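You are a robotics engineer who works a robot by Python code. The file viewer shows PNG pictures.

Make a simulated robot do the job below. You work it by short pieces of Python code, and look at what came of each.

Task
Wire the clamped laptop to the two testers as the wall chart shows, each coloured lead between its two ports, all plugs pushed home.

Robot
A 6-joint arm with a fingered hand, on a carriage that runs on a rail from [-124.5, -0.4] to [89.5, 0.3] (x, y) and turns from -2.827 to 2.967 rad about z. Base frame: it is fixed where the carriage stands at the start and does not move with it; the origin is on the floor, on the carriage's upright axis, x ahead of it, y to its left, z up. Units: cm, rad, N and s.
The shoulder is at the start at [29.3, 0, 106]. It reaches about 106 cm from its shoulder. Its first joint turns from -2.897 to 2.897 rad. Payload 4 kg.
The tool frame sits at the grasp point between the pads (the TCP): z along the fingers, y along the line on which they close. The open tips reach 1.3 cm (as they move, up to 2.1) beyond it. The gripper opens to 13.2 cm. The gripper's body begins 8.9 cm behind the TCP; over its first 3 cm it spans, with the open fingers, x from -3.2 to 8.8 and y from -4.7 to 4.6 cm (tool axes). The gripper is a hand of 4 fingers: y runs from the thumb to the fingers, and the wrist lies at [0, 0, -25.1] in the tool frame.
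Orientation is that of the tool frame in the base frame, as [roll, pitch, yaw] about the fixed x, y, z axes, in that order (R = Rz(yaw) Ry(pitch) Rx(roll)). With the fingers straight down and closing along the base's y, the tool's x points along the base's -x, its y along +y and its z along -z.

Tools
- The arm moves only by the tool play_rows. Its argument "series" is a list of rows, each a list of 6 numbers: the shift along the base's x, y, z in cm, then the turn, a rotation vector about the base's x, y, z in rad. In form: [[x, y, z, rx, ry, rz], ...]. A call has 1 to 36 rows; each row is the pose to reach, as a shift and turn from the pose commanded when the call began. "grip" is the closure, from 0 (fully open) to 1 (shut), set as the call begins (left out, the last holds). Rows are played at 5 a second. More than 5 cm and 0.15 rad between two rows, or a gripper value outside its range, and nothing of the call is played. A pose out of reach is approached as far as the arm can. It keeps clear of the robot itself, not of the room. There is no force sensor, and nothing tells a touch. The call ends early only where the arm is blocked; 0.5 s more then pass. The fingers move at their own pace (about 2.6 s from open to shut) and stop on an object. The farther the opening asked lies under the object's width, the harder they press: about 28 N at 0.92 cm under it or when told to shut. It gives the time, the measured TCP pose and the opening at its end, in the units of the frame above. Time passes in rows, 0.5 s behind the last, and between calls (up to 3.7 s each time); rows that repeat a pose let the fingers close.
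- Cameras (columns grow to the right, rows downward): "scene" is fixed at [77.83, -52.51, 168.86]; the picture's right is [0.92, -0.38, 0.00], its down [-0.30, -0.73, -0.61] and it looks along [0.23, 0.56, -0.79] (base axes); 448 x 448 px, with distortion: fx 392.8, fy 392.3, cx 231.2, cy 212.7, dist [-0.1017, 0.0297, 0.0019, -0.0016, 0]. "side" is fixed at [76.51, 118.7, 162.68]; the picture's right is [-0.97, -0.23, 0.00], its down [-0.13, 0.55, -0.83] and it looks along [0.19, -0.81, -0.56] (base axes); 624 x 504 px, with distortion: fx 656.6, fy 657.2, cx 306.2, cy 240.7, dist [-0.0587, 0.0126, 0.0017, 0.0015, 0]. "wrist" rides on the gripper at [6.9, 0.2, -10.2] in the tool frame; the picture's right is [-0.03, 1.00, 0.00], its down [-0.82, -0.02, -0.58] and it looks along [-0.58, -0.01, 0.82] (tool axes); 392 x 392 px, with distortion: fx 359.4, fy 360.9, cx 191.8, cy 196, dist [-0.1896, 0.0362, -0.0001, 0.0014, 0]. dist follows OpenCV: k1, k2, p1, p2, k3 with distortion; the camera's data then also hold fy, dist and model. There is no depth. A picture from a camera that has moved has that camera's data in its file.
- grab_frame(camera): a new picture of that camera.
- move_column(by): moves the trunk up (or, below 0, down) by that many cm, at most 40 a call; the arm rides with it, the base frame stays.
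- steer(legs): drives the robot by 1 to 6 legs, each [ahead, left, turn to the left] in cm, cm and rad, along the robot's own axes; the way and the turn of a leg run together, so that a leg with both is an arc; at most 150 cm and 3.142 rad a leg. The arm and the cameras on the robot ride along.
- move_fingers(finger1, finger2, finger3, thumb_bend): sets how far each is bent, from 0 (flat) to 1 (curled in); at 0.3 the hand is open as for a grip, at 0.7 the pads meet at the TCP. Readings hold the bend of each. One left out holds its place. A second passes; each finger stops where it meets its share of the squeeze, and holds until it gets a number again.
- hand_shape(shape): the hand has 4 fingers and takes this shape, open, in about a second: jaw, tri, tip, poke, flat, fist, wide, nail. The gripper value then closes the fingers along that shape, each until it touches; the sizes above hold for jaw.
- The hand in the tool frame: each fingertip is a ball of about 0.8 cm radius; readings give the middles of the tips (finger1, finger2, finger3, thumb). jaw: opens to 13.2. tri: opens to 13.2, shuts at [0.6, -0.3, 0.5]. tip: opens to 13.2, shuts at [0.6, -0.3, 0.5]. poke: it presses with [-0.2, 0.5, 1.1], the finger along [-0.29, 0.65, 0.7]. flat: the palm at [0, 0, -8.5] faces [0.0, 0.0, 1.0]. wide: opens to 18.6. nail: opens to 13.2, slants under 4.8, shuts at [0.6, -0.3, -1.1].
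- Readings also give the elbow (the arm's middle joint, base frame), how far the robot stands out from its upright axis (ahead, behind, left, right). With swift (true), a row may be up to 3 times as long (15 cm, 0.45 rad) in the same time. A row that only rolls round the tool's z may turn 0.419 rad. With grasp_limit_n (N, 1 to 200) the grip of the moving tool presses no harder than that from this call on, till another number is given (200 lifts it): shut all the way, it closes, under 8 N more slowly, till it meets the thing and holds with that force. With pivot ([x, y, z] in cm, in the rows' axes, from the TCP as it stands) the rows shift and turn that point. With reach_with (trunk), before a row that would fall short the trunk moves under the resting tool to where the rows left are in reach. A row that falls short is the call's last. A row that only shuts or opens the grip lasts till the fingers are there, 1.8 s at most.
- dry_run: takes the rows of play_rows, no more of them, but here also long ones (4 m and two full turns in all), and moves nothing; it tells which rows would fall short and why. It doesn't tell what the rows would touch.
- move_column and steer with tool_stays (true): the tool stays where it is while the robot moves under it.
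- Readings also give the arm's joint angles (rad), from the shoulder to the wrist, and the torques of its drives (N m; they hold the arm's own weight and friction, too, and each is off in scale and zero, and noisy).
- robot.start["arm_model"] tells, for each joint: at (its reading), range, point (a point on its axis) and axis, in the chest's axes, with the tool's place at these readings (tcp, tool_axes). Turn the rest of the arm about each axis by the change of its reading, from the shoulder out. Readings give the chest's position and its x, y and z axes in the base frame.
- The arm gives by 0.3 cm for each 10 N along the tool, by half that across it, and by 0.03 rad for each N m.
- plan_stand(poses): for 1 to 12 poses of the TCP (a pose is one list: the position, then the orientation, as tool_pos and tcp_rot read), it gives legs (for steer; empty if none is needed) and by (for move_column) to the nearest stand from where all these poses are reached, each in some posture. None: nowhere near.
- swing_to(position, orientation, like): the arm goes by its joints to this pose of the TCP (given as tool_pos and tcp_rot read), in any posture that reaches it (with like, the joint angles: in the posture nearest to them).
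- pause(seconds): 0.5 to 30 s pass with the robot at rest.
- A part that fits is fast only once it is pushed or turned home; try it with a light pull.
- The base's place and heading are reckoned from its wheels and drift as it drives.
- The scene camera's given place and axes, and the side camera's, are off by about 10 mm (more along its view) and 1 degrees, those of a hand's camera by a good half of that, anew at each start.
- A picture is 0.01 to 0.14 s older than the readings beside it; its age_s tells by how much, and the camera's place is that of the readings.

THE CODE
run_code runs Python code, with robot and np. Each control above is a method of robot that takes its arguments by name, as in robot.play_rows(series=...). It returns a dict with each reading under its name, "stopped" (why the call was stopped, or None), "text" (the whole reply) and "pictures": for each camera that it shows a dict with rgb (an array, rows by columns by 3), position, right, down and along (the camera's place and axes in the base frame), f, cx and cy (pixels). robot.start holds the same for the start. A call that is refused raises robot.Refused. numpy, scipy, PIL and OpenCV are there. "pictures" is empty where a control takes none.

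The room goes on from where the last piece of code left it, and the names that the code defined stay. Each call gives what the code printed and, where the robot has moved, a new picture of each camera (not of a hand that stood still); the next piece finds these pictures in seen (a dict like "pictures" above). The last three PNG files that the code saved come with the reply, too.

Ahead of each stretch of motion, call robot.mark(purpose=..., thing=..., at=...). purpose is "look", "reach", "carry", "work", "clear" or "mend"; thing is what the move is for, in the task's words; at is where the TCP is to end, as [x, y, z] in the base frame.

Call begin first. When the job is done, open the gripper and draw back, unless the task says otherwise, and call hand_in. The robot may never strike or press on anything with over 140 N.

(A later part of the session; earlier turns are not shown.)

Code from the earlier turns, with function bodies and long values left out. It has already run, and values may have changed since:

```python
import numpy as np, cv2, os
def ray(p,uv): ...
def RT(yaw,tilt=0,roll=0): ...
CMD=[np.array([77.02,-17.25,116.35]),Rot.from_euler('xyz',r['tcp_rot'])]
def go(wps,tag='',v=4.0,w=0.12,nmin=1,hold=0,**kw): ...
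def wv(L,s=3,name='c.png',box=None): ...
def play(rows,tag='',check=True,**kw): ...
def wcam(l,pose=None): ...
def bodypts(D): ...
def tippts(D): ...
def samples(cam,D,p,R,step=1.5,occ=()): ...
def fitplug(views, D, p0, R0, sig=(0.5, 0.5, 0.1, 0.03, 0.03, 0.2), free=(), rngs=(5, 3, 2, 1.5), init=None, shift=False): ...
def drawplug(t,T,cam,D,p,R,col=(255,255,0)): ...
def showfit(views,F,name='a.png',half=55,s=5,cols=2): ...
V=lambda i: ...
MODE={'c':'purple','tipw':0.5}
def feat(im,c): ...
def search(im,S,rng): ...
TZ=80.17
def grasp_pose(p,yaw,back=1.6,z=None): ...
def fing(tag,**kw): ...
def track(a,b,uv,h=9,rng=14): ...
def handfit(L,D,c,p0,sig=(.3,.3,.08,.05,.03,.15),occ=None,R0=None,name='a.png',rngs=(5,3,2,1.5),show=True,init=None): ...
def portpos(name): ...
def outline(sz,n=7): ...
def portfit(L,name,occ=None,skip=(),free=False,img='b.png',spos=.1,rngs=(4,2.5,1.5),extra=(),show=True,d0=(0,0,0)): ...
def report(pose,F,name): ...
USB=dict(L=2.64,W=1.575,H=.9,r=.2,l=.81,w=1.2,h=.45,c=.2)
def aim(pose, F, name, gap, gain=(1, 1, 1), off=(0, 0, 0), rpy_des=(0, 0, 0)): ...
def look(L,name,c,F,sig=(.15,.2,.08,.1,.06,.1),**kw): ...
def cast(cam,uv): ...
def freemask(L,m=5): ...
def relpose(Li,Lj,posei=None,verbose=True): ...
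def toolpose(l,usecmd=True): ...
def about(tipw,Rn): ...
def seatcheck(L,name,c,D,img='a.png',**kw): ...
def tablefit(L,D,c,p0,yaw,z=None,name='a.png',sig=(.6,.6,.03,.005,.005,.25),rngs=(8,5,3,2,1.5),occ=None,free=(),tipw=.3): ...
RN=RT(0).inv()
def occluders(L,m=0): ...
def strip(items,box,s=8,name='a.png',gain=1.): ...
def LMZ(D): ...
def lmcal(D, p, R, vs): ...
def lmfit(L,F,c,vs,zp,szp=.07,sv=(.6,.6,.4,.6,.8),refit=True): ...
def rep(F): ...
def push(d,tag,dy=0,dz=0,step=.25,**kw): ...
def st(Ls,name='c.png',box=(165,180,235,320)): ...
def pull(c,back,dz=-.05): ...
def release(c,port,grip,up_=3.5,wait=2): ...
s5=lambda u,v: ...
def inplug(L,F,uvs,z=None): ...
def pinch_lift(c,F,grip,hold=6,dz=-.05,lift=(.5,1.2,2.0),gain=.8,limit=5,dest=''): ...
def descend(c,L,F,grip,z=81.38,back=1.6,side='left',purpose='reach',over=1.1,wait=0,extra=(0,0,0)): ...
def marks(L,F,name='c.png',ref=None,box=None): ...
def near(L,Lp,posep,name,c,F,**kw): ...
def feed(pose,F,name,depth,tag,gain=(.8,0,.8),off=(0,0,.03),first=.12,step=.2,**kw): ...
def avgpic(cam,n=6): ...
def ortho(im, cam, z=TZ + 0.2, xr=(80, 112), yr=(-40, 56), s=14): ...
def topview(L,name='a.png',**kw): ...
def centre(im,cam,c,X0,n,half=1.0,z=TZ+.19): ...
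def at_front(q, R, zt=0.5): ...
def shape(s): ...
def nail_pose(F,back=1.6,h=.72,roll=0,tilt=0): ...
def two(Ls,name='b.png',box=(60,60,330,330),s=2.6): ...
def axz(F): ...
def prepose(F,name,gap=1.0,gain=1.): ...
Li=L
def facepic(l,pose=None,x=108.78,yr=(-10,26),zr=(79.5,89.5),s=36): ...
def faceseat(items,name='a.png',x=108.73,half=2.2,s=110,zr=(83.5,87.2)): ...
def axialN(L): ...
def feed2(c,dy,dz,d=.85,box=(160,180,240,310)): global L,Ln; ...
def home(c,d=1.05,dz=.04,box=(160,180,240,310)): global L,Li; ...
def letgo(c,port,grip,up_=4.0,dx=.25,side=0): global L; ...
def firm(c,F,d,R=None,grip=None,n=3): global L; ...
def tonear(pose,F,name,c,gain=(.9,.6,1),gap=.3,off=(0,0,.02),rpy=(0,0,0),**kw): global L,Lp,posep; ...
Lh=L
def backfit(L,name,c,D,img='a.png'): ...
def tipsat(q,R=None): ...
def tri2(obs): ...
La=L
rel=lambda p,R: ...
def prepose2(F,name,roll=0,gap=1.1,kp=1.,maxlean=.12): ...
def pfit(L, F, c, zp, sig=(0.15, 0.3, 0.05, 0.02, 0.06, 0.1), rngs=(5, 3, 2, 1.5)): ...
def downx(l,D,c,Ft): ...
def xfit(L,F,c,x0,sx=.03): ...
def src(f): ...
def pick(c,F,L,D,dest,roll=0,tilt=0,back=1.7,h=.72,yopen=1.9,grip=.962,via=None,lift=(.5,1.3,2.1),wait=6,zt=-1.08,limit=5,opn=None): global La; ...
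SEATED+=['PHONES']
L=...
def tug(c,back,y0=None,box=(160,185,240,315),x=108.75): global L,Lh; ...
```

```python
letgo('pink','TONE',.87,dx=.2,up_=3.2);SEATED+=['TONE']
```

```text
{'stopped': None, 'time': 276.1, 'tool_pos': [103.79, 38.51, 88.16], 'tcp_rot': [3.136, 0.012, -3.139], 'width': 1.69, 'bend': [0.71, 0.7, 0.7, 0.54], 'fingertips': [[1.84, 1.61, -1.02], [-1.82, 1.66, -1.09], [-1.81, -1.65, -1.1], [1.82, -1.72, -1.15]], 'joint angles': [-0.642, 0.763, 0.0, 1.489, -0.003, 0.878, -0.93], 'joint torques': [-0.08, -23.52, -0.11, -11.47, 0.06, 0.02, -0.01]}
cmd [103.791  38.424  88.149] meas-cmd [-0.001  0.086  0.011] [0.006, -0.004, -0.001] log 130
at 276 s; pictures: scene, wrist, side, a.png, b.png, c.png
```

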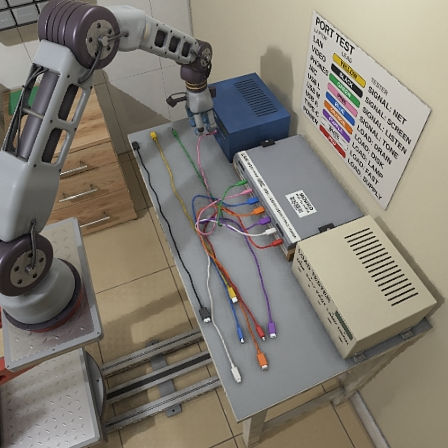

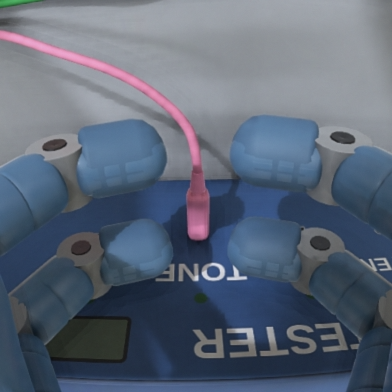

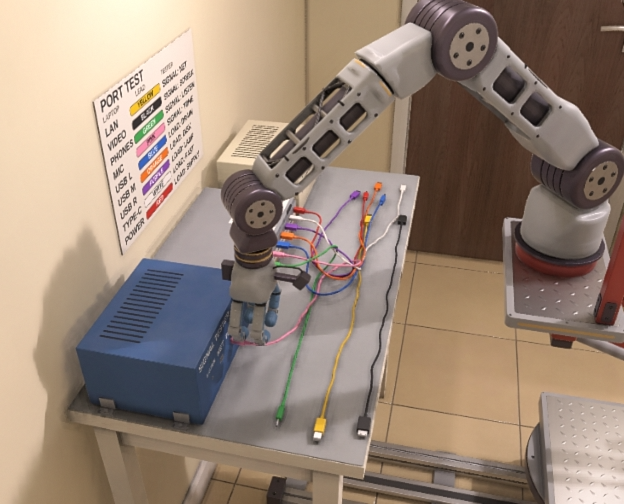

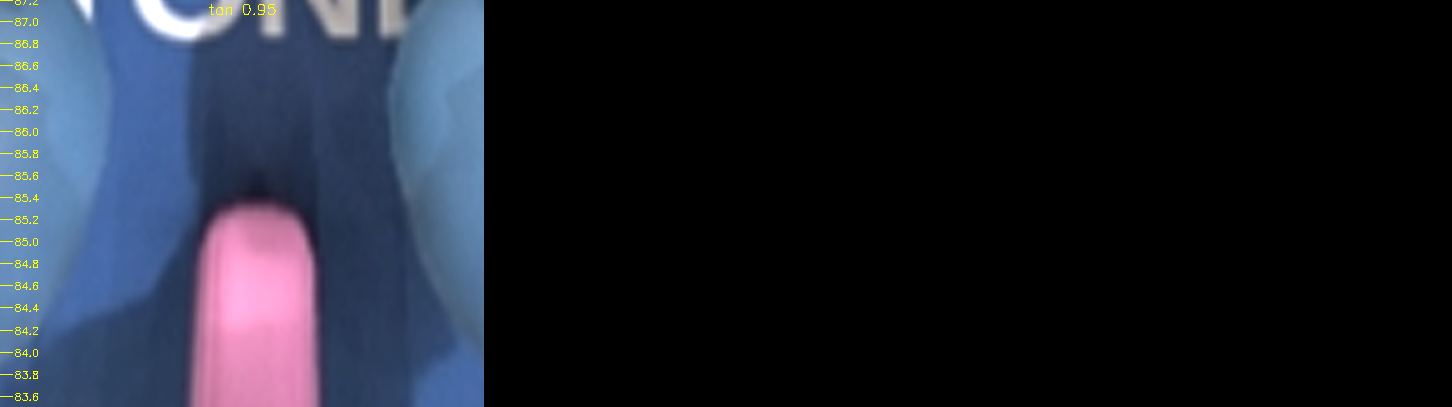

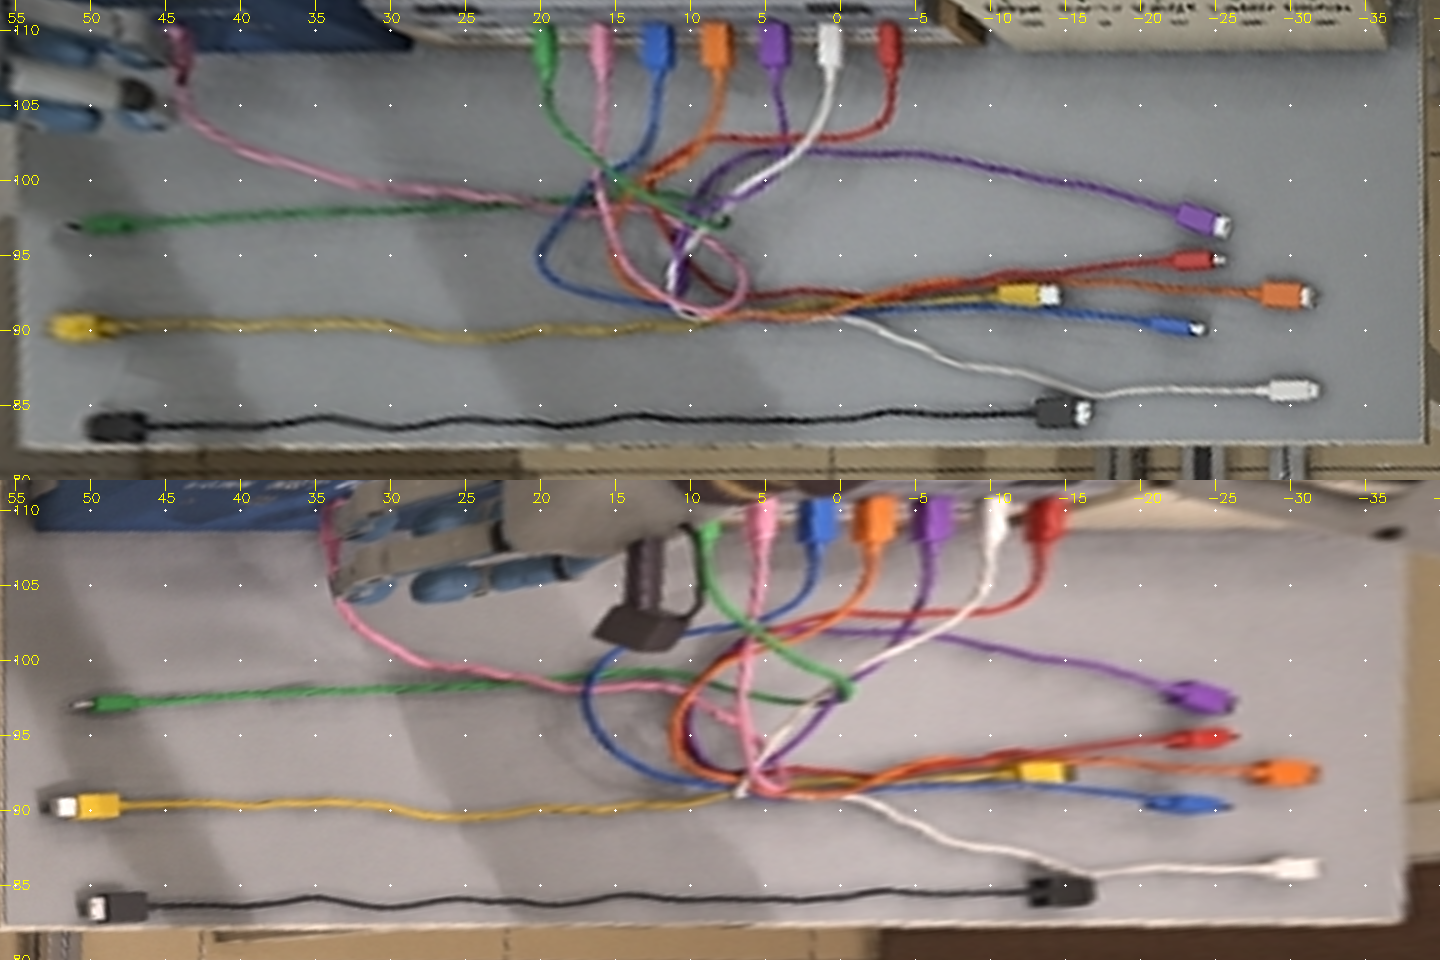

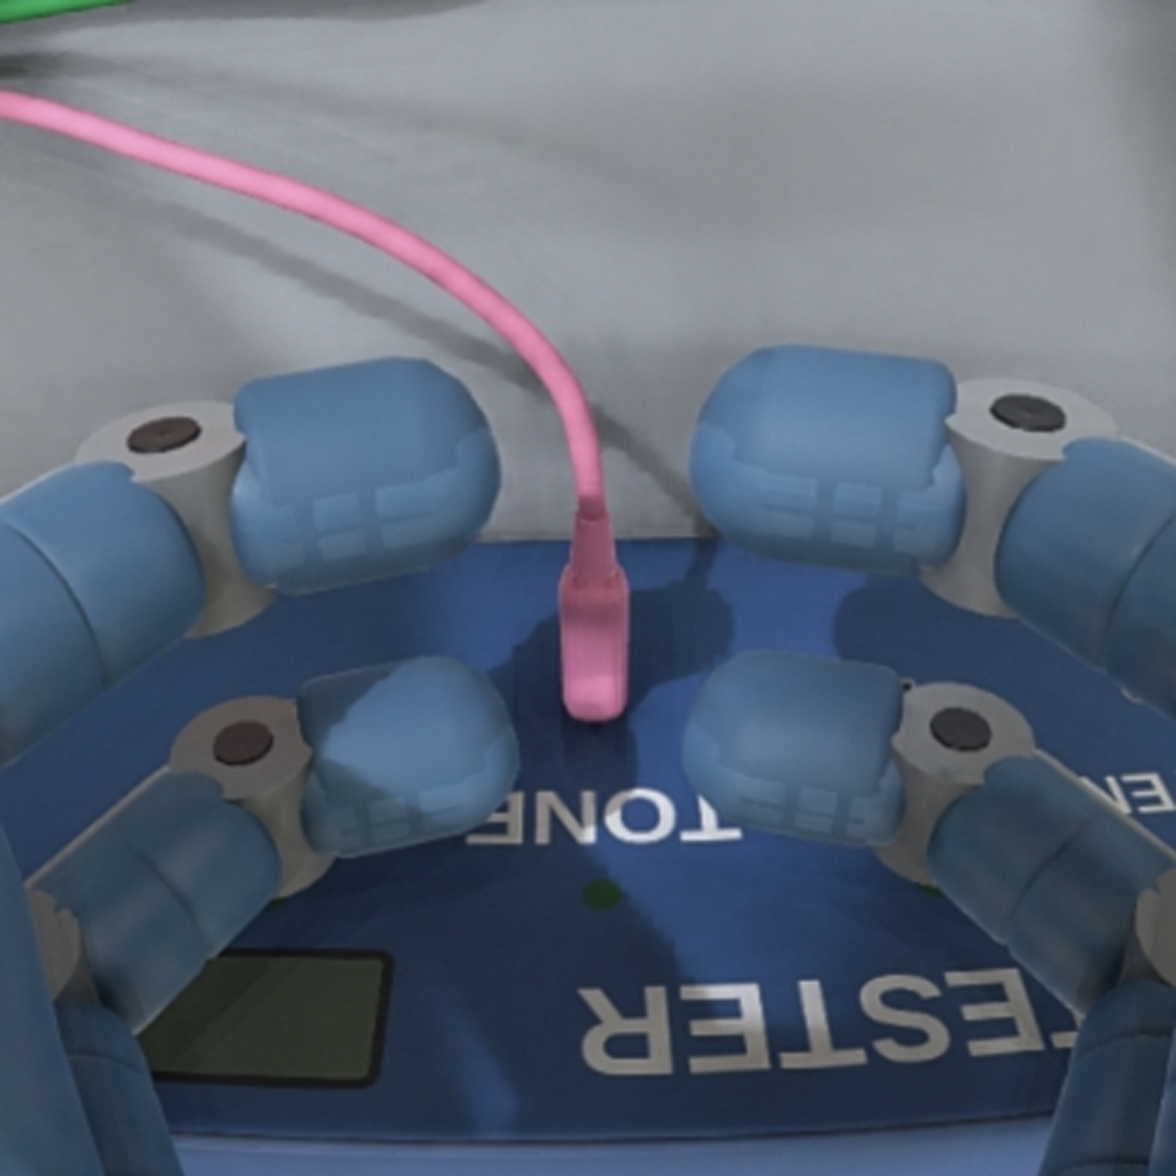

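```python
R=RT(np.pi/2);g=at_front([83.55,47.3,TZ+3.7],R,-1.08)
robot.mark(purpose='reach',thing='black lead, left plug',at=(g+[0,0,-2.6]).tolist());MODE['tipw']=.3
L=go([([99.5,40.0,88.8],RT(.25)),([89,44,87.5],RT(1.15)),(g,R)],'hover_blackL',grip=.76,grasp_limit_n=200)
wv(L);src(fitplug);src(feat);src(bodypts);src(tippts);print(LMZ(USB))
```

```text
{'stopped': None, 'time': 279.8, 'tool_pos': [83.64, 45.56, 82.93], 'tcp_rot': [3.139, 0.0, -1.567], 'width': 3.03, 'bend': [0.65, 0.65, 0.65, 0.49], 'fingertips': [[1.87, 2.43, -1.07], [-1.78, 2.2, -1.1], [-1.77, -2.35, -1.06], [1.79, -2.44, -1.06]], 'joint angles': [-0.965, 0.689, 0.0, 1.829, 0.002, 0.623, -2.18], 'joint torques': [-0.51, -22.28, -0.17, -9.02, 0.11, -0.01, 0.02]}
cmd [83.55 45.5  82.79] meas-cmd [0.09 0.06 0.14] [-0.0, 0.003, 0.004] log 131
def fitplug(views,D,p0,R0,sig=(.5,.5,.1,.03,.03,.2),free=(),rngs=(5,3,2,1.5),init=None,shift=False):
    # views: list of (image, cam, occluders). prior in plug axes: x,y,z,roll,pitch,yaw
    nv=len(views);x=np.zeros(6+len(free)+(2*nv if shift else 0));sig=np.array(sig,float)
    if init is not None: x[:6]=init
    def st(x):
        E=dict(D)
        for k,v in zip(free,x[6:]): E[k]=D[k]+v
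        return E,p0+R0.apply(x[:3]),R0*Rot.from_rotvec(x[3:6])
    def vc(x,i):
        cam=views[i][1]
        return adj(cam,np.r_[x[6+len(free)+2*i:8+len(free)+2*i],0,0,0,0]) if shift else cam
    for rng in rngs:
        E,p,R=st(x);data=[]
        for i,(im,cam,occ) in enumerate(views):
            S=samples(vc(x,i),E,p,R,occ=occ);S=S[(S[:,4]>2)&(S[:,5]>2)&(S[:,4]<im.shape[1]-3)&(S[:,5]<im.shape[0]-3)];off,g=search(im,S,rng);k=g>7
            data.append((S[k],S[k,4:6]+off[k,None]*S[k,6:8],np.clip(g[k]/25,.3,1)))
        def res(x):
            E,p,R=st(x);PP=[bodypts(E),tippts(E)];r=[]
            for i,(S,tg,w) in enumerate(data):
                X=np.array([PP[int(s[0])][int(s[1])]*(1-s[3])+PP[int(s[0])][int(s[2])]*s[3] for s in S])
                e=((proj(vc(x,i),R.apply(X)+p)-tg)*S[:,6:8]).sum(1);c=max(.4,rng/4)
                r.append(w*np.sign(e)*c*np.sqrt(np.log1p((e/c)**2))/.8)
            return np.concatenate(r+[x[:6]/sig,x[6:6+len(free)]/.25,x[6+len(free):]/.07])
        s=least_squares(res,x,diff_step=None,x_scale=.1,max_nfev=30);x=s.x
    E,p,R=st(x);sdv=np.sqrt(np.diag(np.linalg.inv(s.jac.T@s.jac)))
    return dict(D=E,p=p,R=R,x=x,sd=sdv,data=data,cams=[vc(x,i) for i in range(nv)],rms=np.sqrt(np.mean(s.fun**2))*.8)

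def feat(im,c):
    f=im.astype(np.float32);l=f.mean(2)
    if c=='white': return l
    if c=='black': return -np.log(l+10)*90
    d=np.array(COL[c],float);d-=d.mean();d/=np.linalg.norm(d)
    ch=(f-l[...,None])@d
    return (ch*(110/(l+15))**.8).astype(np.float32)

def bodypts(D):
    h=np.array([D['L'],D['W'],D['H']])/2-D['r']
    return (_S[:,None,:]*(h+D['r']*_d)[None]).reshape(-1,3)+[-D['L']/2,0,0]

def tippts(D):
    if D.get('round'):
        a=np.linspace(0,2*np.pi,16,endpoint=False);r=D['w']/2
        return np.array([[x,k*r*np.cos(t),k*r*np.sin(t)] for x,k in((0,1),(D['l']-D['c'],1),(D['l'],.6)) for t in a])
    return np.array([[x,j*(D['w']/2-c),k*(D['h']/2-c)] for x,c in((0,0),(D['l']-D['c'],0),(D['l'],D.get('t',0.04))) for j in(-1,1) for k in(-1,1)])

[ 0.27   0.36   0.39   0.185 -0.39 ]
at 280 s; pictures: scene, wrist, side, c.png
```

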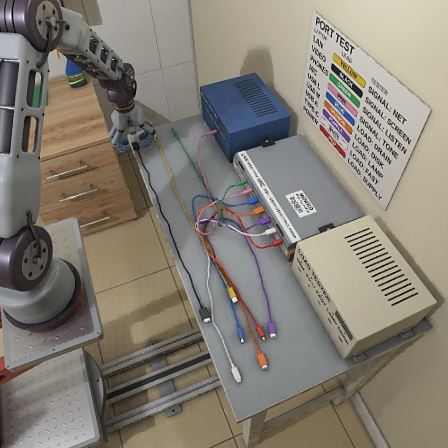

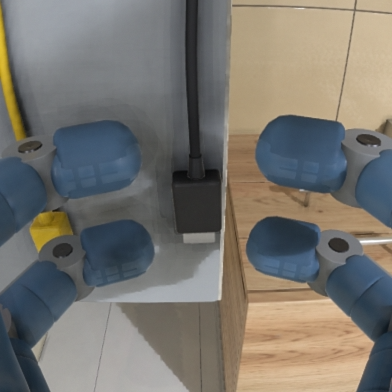

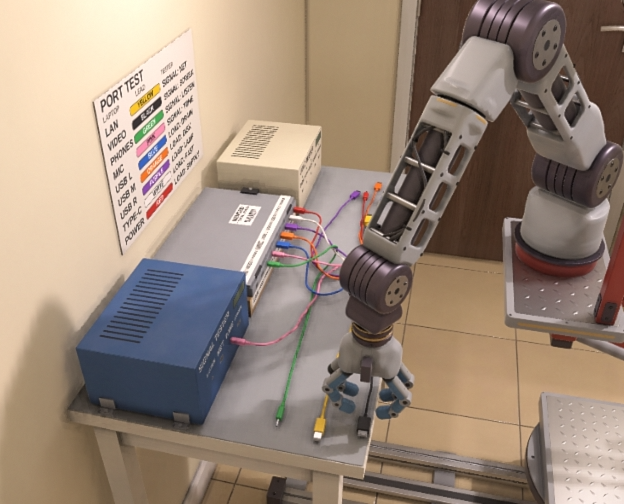

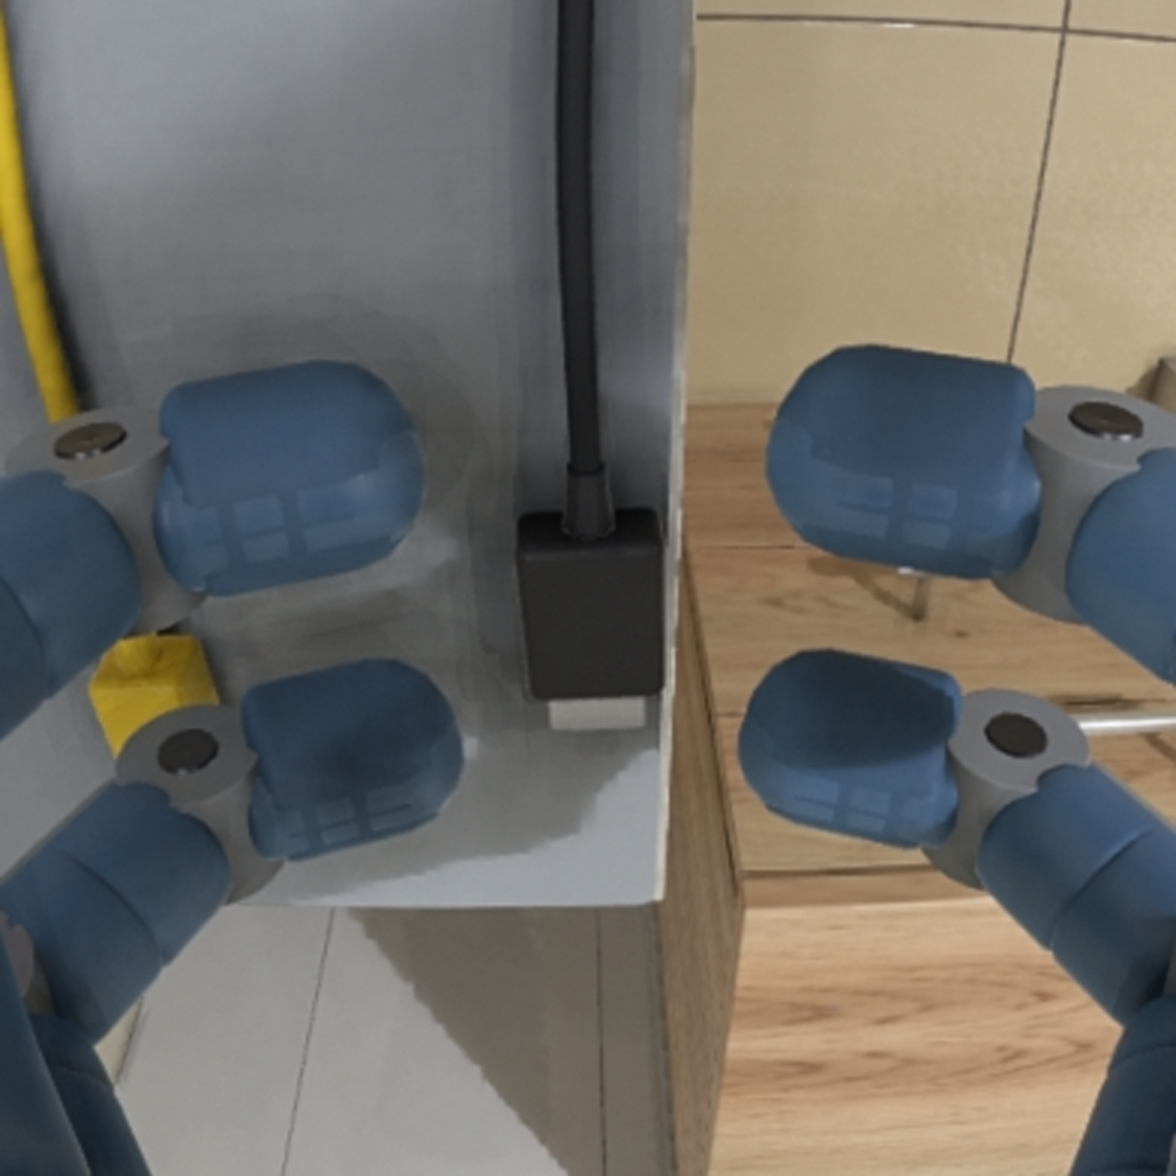

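```python
HDMI={'L':2.66,'W':2.05,'H':1.0,'r':.2,'l':.9,'w':1.42,'h':.46,'c':.2,'lm':np.array([-3.62,-2.68,-.047,.9,-2.6])}
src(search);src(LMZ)
Ft=tablefit(L,HDMI,'black',[83.65,49.0],np.pi/2,free=('W','H','l','w'),sig=(.6,.6,.03,.005,.005,.25))
print(Ft['sd'])
```

```text
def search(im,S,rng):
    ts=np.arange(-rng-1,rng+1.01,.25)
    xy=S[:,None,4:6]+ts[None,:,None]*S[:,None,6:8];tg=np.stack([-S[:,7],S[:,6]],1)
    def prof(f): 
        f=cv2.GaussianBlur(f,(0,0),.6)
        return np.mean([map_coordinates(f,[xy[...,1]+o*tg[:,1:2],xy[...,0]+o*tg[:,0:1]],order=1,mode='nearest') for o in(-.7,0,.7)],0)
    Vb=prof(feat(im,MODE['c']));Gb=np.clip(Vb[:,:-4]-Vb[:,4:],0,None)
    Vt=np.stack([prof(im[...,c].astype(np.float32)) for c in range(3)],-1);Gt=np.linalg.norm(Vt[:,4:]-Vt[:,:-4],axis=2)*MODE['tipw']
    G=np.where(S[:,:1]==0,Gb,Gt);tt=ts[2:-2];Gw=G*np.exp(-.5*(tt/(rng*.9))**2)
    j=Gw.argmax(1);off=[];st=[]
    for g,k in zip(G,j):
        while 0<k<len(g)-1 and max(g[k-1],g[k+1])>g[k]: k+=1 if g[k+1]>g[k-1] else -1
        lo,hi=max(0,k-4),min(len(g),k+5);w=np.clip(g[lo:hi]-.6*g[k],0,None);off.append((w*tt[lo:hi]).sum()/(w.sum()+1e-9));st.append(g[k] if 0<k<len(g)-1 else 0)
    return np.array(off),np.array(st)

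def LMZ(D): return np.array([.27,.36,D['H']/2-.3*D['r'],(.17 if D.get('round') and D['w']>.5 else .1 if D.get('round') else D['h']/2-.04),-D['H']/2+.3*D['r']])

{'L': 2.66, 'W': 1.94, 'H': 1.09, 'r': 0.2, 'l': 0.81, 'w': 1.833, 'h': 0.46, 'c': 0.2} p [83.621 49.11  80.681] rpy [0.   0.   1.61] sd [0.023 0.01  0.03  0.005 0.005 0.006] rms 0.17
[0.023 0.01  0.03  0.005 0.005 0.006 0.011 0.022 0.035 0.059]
at 280 s; pictures: a.png
```

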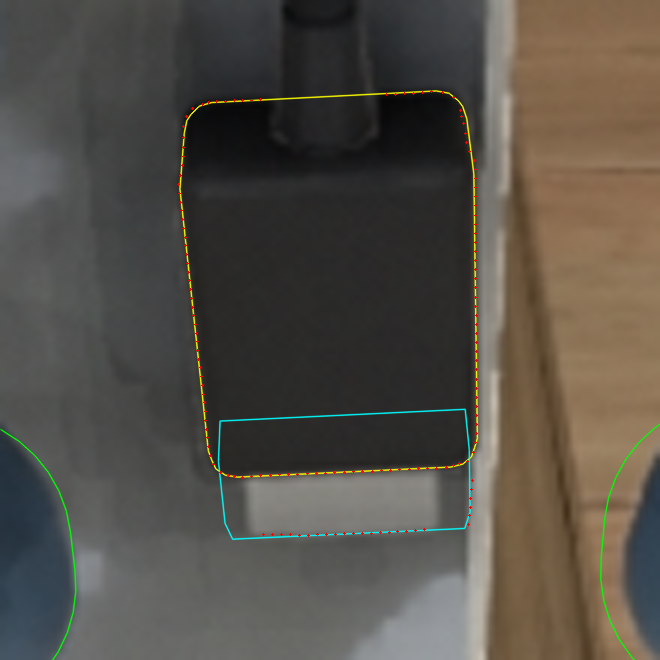

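```python
HDMI.update(W=1.94,H=1.05,l=.82,w=1.42,t=.0)
Ft=tablefit(L,HDMI,'black',[83.62,49.1],1.61,free=('W','H','l','w'),sig=(.3,.3,.02,.005,.005,.1),rngs=(2,1.5,1.5))
print(Ft['sd'])
# relief end and top rear edge
cam=wcam(L)
for nm,uv in (('relief end top',(195.5,157.5)),('top rear edge',(197,181.5))):
    o,d=ray(cam,np.array(uv));print(nm,[np.round(o+d*(z-o[2])/d[2],2) for z in (80.9,81.1,81.2)])
```

```text
{'L': 2.66, 'W': 1.938, 'H': 1.081, 'r': 0.2, 'l': 0.766, 'w': 1.431, 'h': 0.46, 'c': 0.2, 't': 0.0} p [83.625 49.093 80.705] rpy [-0.     0.     1.607] sd [0.016 0.01  0.02  0.005 0.005 0.006] rms 0.13
[0.016 0.01  0.02  0.005 0.005 0.006 0.01  0.02  0.034 0.085]
relief end top [array([83.72, 45.54, 80.9 ]), array([83.72, 45.43, 81.1 ]), array([83.72, 45.38, 81.2 ])]
top rear edge [array([83.67, 46.63, 80.9 ]), array([83.67, 46.5 , 81.1 ]), array([83.68, 46.43, 81.2 ])]
at 280 s; pictures: a.png
```

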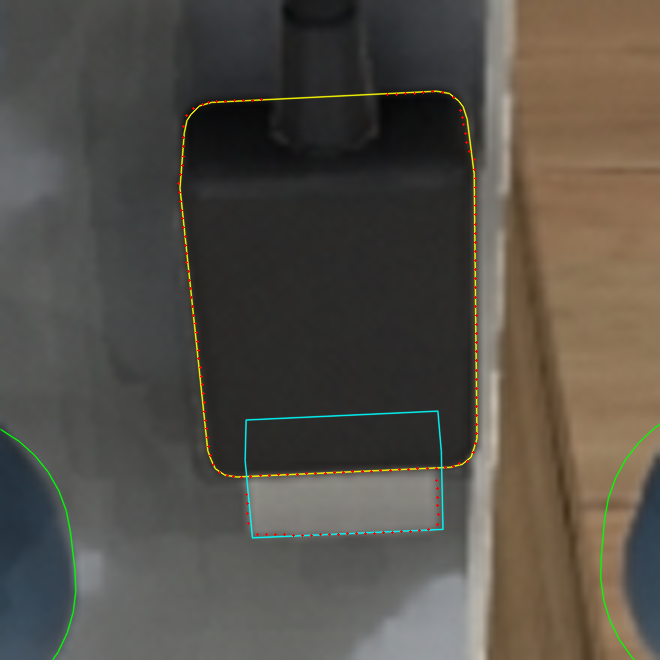

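```python
HDMI.update(L=2.67,W=1.94,H=1.06,l=.78,w=1.40,h=.45,t=.0,lm=np.array([-3.62,-2.69,-.047,.78,-2.61]))
def down2(c,F,L0,D,roll=0,tilt=0,back=1.7,h=.72,yopen=1.9,grip=.962,opn=None,via=None,wait=5,zt=-1.08):
    global La,L,Lc
    ycl=D['W']/2+.57
    g,R=nail_pose(F,back=back,h=h+abs(roll)*yopen,roll=roll,tilt=tilt);e=CMD[0]-toolpose(L0)[0];e[2]=0;g=g+.5*e
    kw=dict(grip=opn) if opn else {}
    La=go((via(g,R) if via else [(g+[0,0,1.0],R)])+[(g+[0,0,-.03],R)],'down_'+c,v=.9,**kw)
    dz=-abs(roll)*(yopen-ycl)-.02
    Lc=L=play([[0,0,dz*.3,0,0,0],[0,0,dz*.7,0,0,0]]+[[0,0,dz,0,0,0]]*(wait-2),'close_'+c,grip=grip,grasp_limit_n=5);two([La,L])
def lift2(c,D,dest,grip,d=(0,0,2.4),p0=None,R0=None):
    global L
    robot.mark(purpose='carry',thing='%s lead, plug to %s'%(c,dest),at=(portpos(dest)[0]+[-5.4,0,-.6]).tolist())
    d=np.array(d,float);L=play([[0,0,.03,0,0,0],[0,0,.08,0,0,0],[0,0,.5,0,0,0],list(d*[.3,.3,.55])+[0,0,0],list(d)+[0,0,0]],'lift_'+c,grip=grip,grasp_limit_n=200)
    two([Lc,L]);MODE['tipw']=.3
    F=handfit(L,D,c,p0,sig=(.06,.2,.2,.1,.1,.1),occ=occluders(L),R0=R0 or RN);print('axis z',axz(F));return F
Ft=tablefit(L,HDMI,'black',[83.62,49.1],1.61,sig=(.3,.3,.02,.005,.005,.1),rngs=(2,1.5,1.5));Ft_k=Ft
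down2('black',Ft,L,HDMI,h=.85,back=1.65,grip=.95)
F=handfit(L,HDMI,'black',[-3.45,0,-.7],sig=(.3,.3,.1,.1,.03,.1),occ=occluders(L),R0=RN)
```

```text
{'L': 2.67, 'W': 1.94, 'H': 1.06, 'r': 0.2, 'l': 0.78, 'w': 1.4, 'h': 0.45, 'c': 0.2, 't': 0.0} p [83.626 49.095 80.711] rpy [-0.     0.     1.607] sd [0.015 0.01  0.018 0.005 0.005 0.006] rms 0.14
{'stopped': None, 'time': 281.3, 'tool_pos': [83.55, 45.77, 79.98], 'tcp_rot': [3.14, -0.001, -1.533], 'width': 3.03, 'bend': [0.65, 0.65, 0.65, 0.49], 'fingertips': [[1.87, 2.43, -1.07], [-1.78, 2.2, -1.1], [-1.77, -2.35, -1.06], [1.79, -2.44, -1.06]], 'joint angles': [-0.965, 0.744, 0.0, 1.822, 0.002, 0.578, -2.215], 'joint torques': [-0.33, -21.7, -0.22, -8.45, 0.05, -0.13, 0.06]}
cmd [83.711 45.627 79.91 ] meas-cmd [-0.161  0.143  0.07 ] [-0.001, 0.002, 0.002] log 132
{'stopped': None, 'time': 287.3, 'tool_pos': [83.71, 45.82, 79.78], 'tcp_rot': [3.14, -0.001, -1.533], 'width': 1.73, 'bend': [0.73, 0.71, 0.71, 0.55], 'fingertips': [[1.81, 1.25, -1.28], [-1.79, 1.62, -1.22], [-1.77, -1.57, -1.08], [1.78, -1.61, -1.35]], 'joint angles': [-0.965, 0.745, 0.0, 1.822, 0.002, 0.576, -2.215], 'joint torques': [-0.11, -22.33, -0.34, -8.57, 0.03, -0.11, 0.01]}
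cmd [83.711 45.627 79.89 ] meas-cmd [-0.001  0.193 -0.11 ] [-0.001, 0.002, 0.002] log 133
in hand p [-3.444 -0.032 -0.798] rpy(level hand) [ 0.032 -0.024  0.005] sd [0.052 0.013 0.039 0.016 0.018 0.01 ] rms 0.18
at 289 s; pictures: scene, wrist, side, b.png, a.png
```

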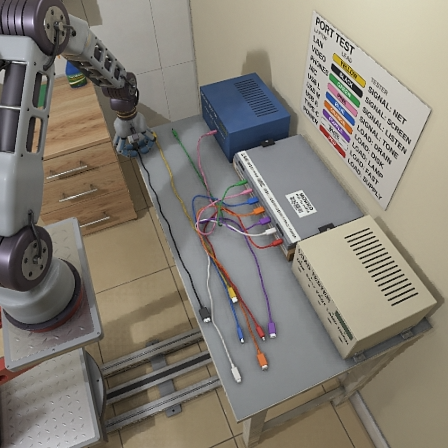

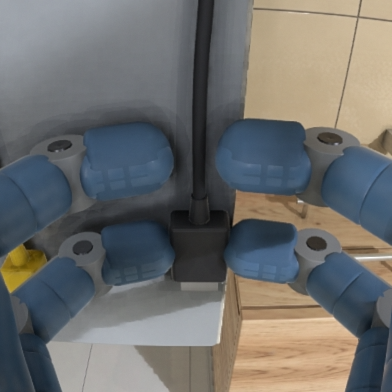

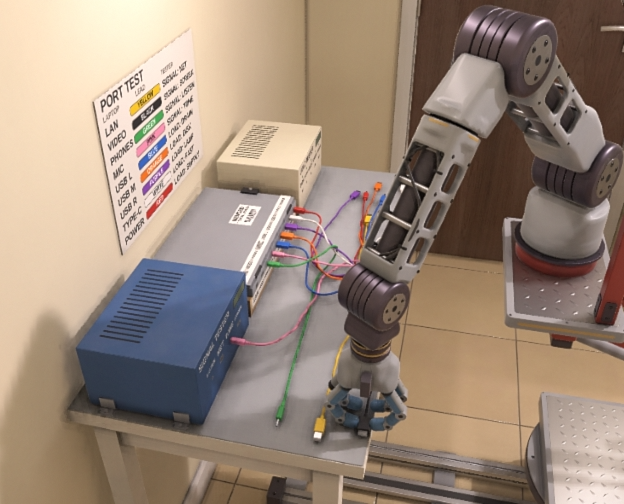

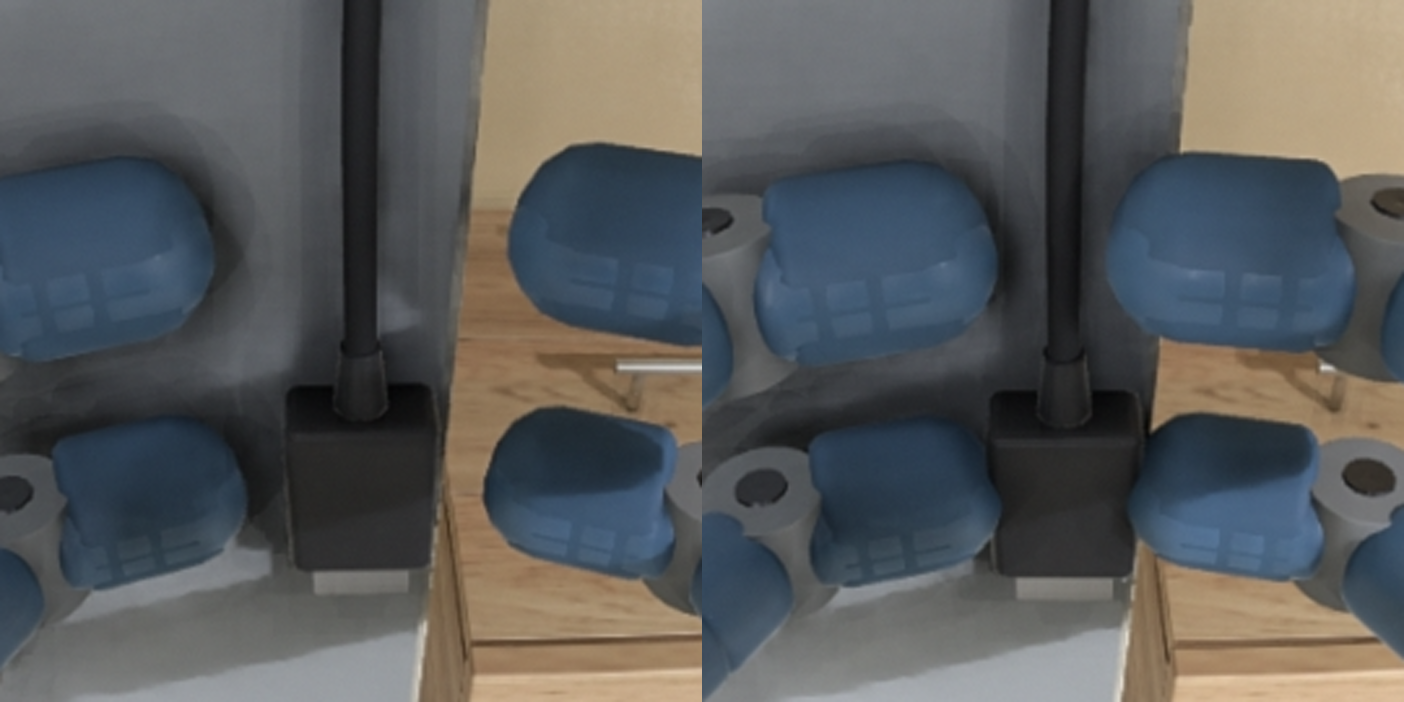

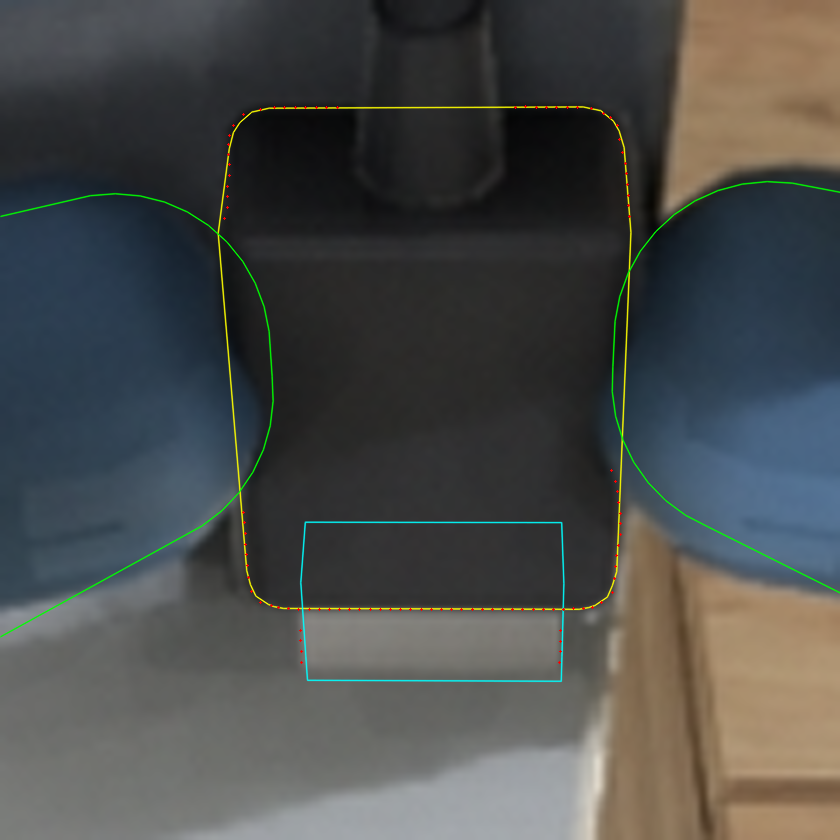

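```python
HDMI.update(l=.73);HDMI['lm'][3]=.73
F=lift2('black',HDMI,'SCREEN',.95,d=(.8,-.3,2.4),p0=[-3.44,-.03,-.78]);marks(L,F,ref=Lc)
```

```text
{'stopped': None, 'time': 291.7, 'tool_pos': [84.44, 45.39, 82.4], 'tcp_rot': [3.14, -0.001, -1.533], 'width': 0.7, 'bend': [0.76, 0.71, 0.7, 0.88], 'fingertips': [[1.85, 0.78, -1.33], [-1.79, 1.57, -0.86], [-1.73, -1.62, -0.88], [1.82, -0.92, -1.14]], 'joint angles': [-0.951, 0.702, 0.0, 1.819, 0.003, 0.621, -2.231], 'joint torques': [-0.37, -21.03, -0.34, -9.45, -0.04, -0.02, 0.07]}
cmd [84.511 45.327 82.29 ] meas-cmd [-0.071  0.063  0.11 ] [-0.001, 0.002, 0.002] log 134
in hand p [-3.426 -0.085 -0.96 ] rpy(level hand) [-0.006 -0.027 -0.037] sd [0.05  0.023 0.052 0.03  0.084 0.012] rms 0.26
axis z -0.9161575184497155
model marks [200.096 225.75  284.932 293.196 212.398]
at 292 s; pictures: scene, wrist, side, b.png, a.png, c.png
```

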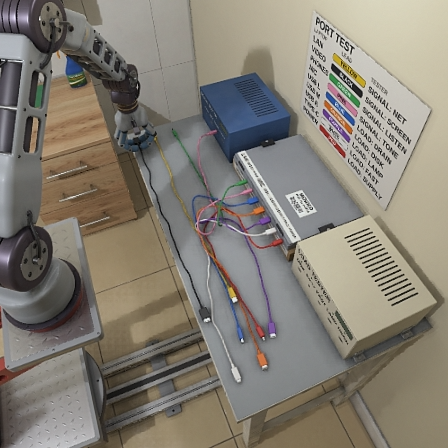

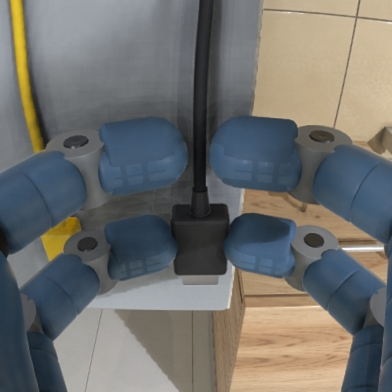

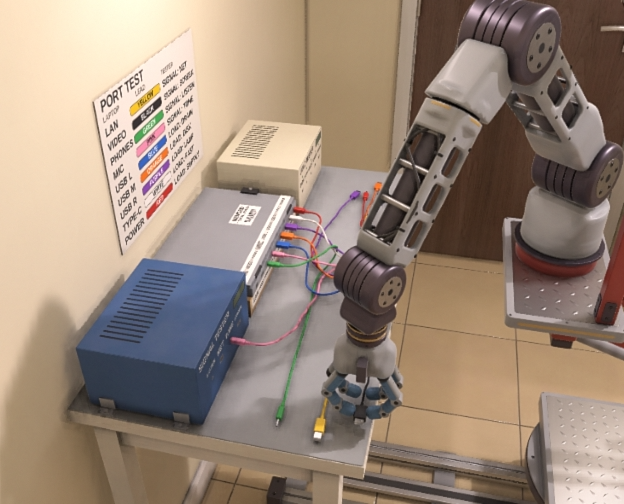

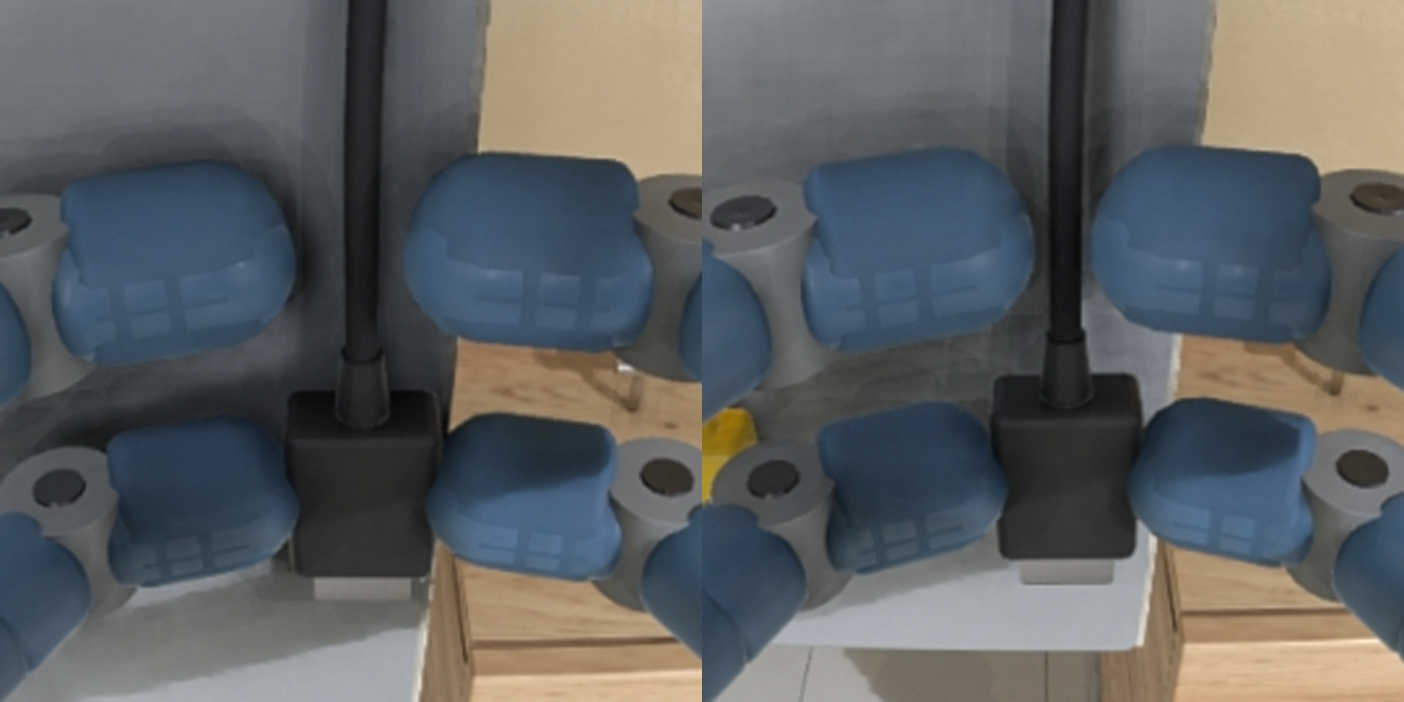

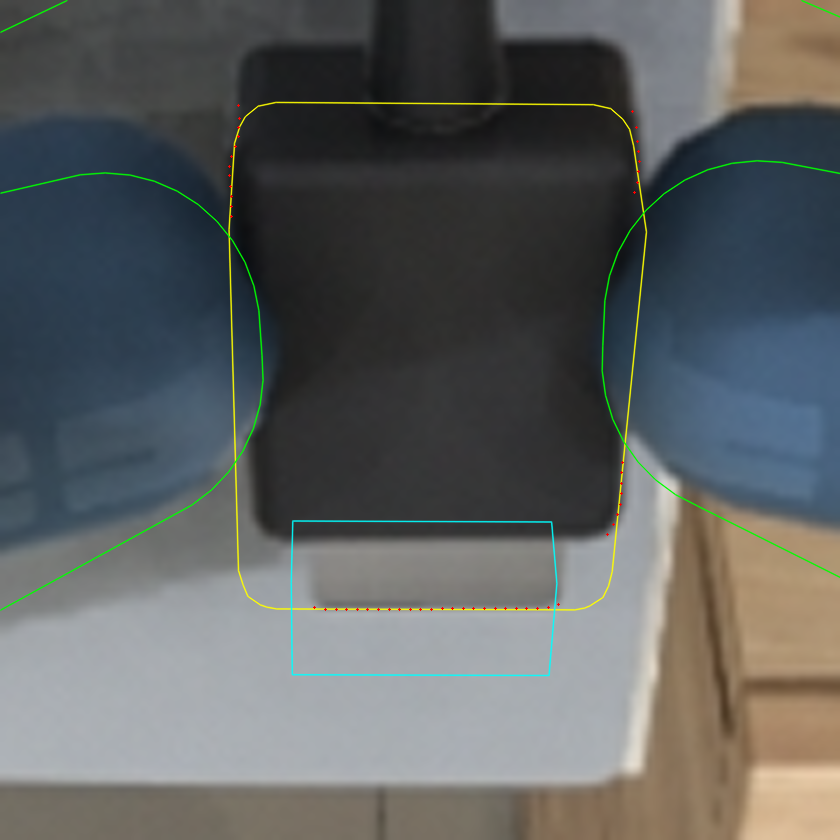

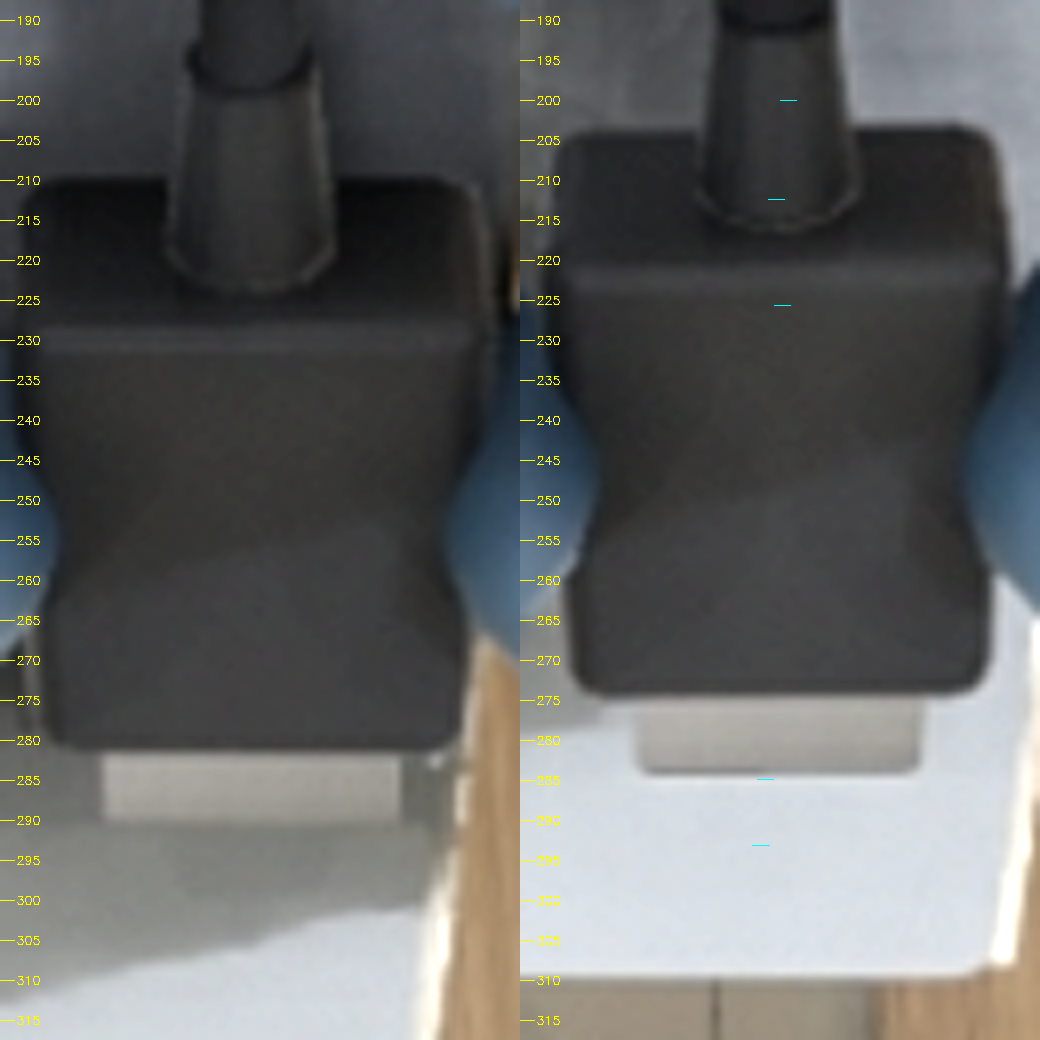

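```python
HDMI.update(l=.79);HDMI['lm'][3]=.79
F=handfit(L,HDMI,'black',[-3.44,0,-.44],sig=(.05,.2,.2,.1,.1,.1),occ=occluders(L),R0=RN,rngs=(3,2,1.5));print(axz(F));marks(L,F,ref=Lc)
```

```text
in hand p [-3.364 -0.003 -0.512] rpy(level hand) [ 0.009 -0.004 -0.003] sd [0.03  0.011 0.026 0.013 0.01  0.006] rms 0.19
-0.5067565715009644
model marks [191.806 216.863 274.762 283.936 203.828]
at 292 s; pictures: a.png, c.png
```

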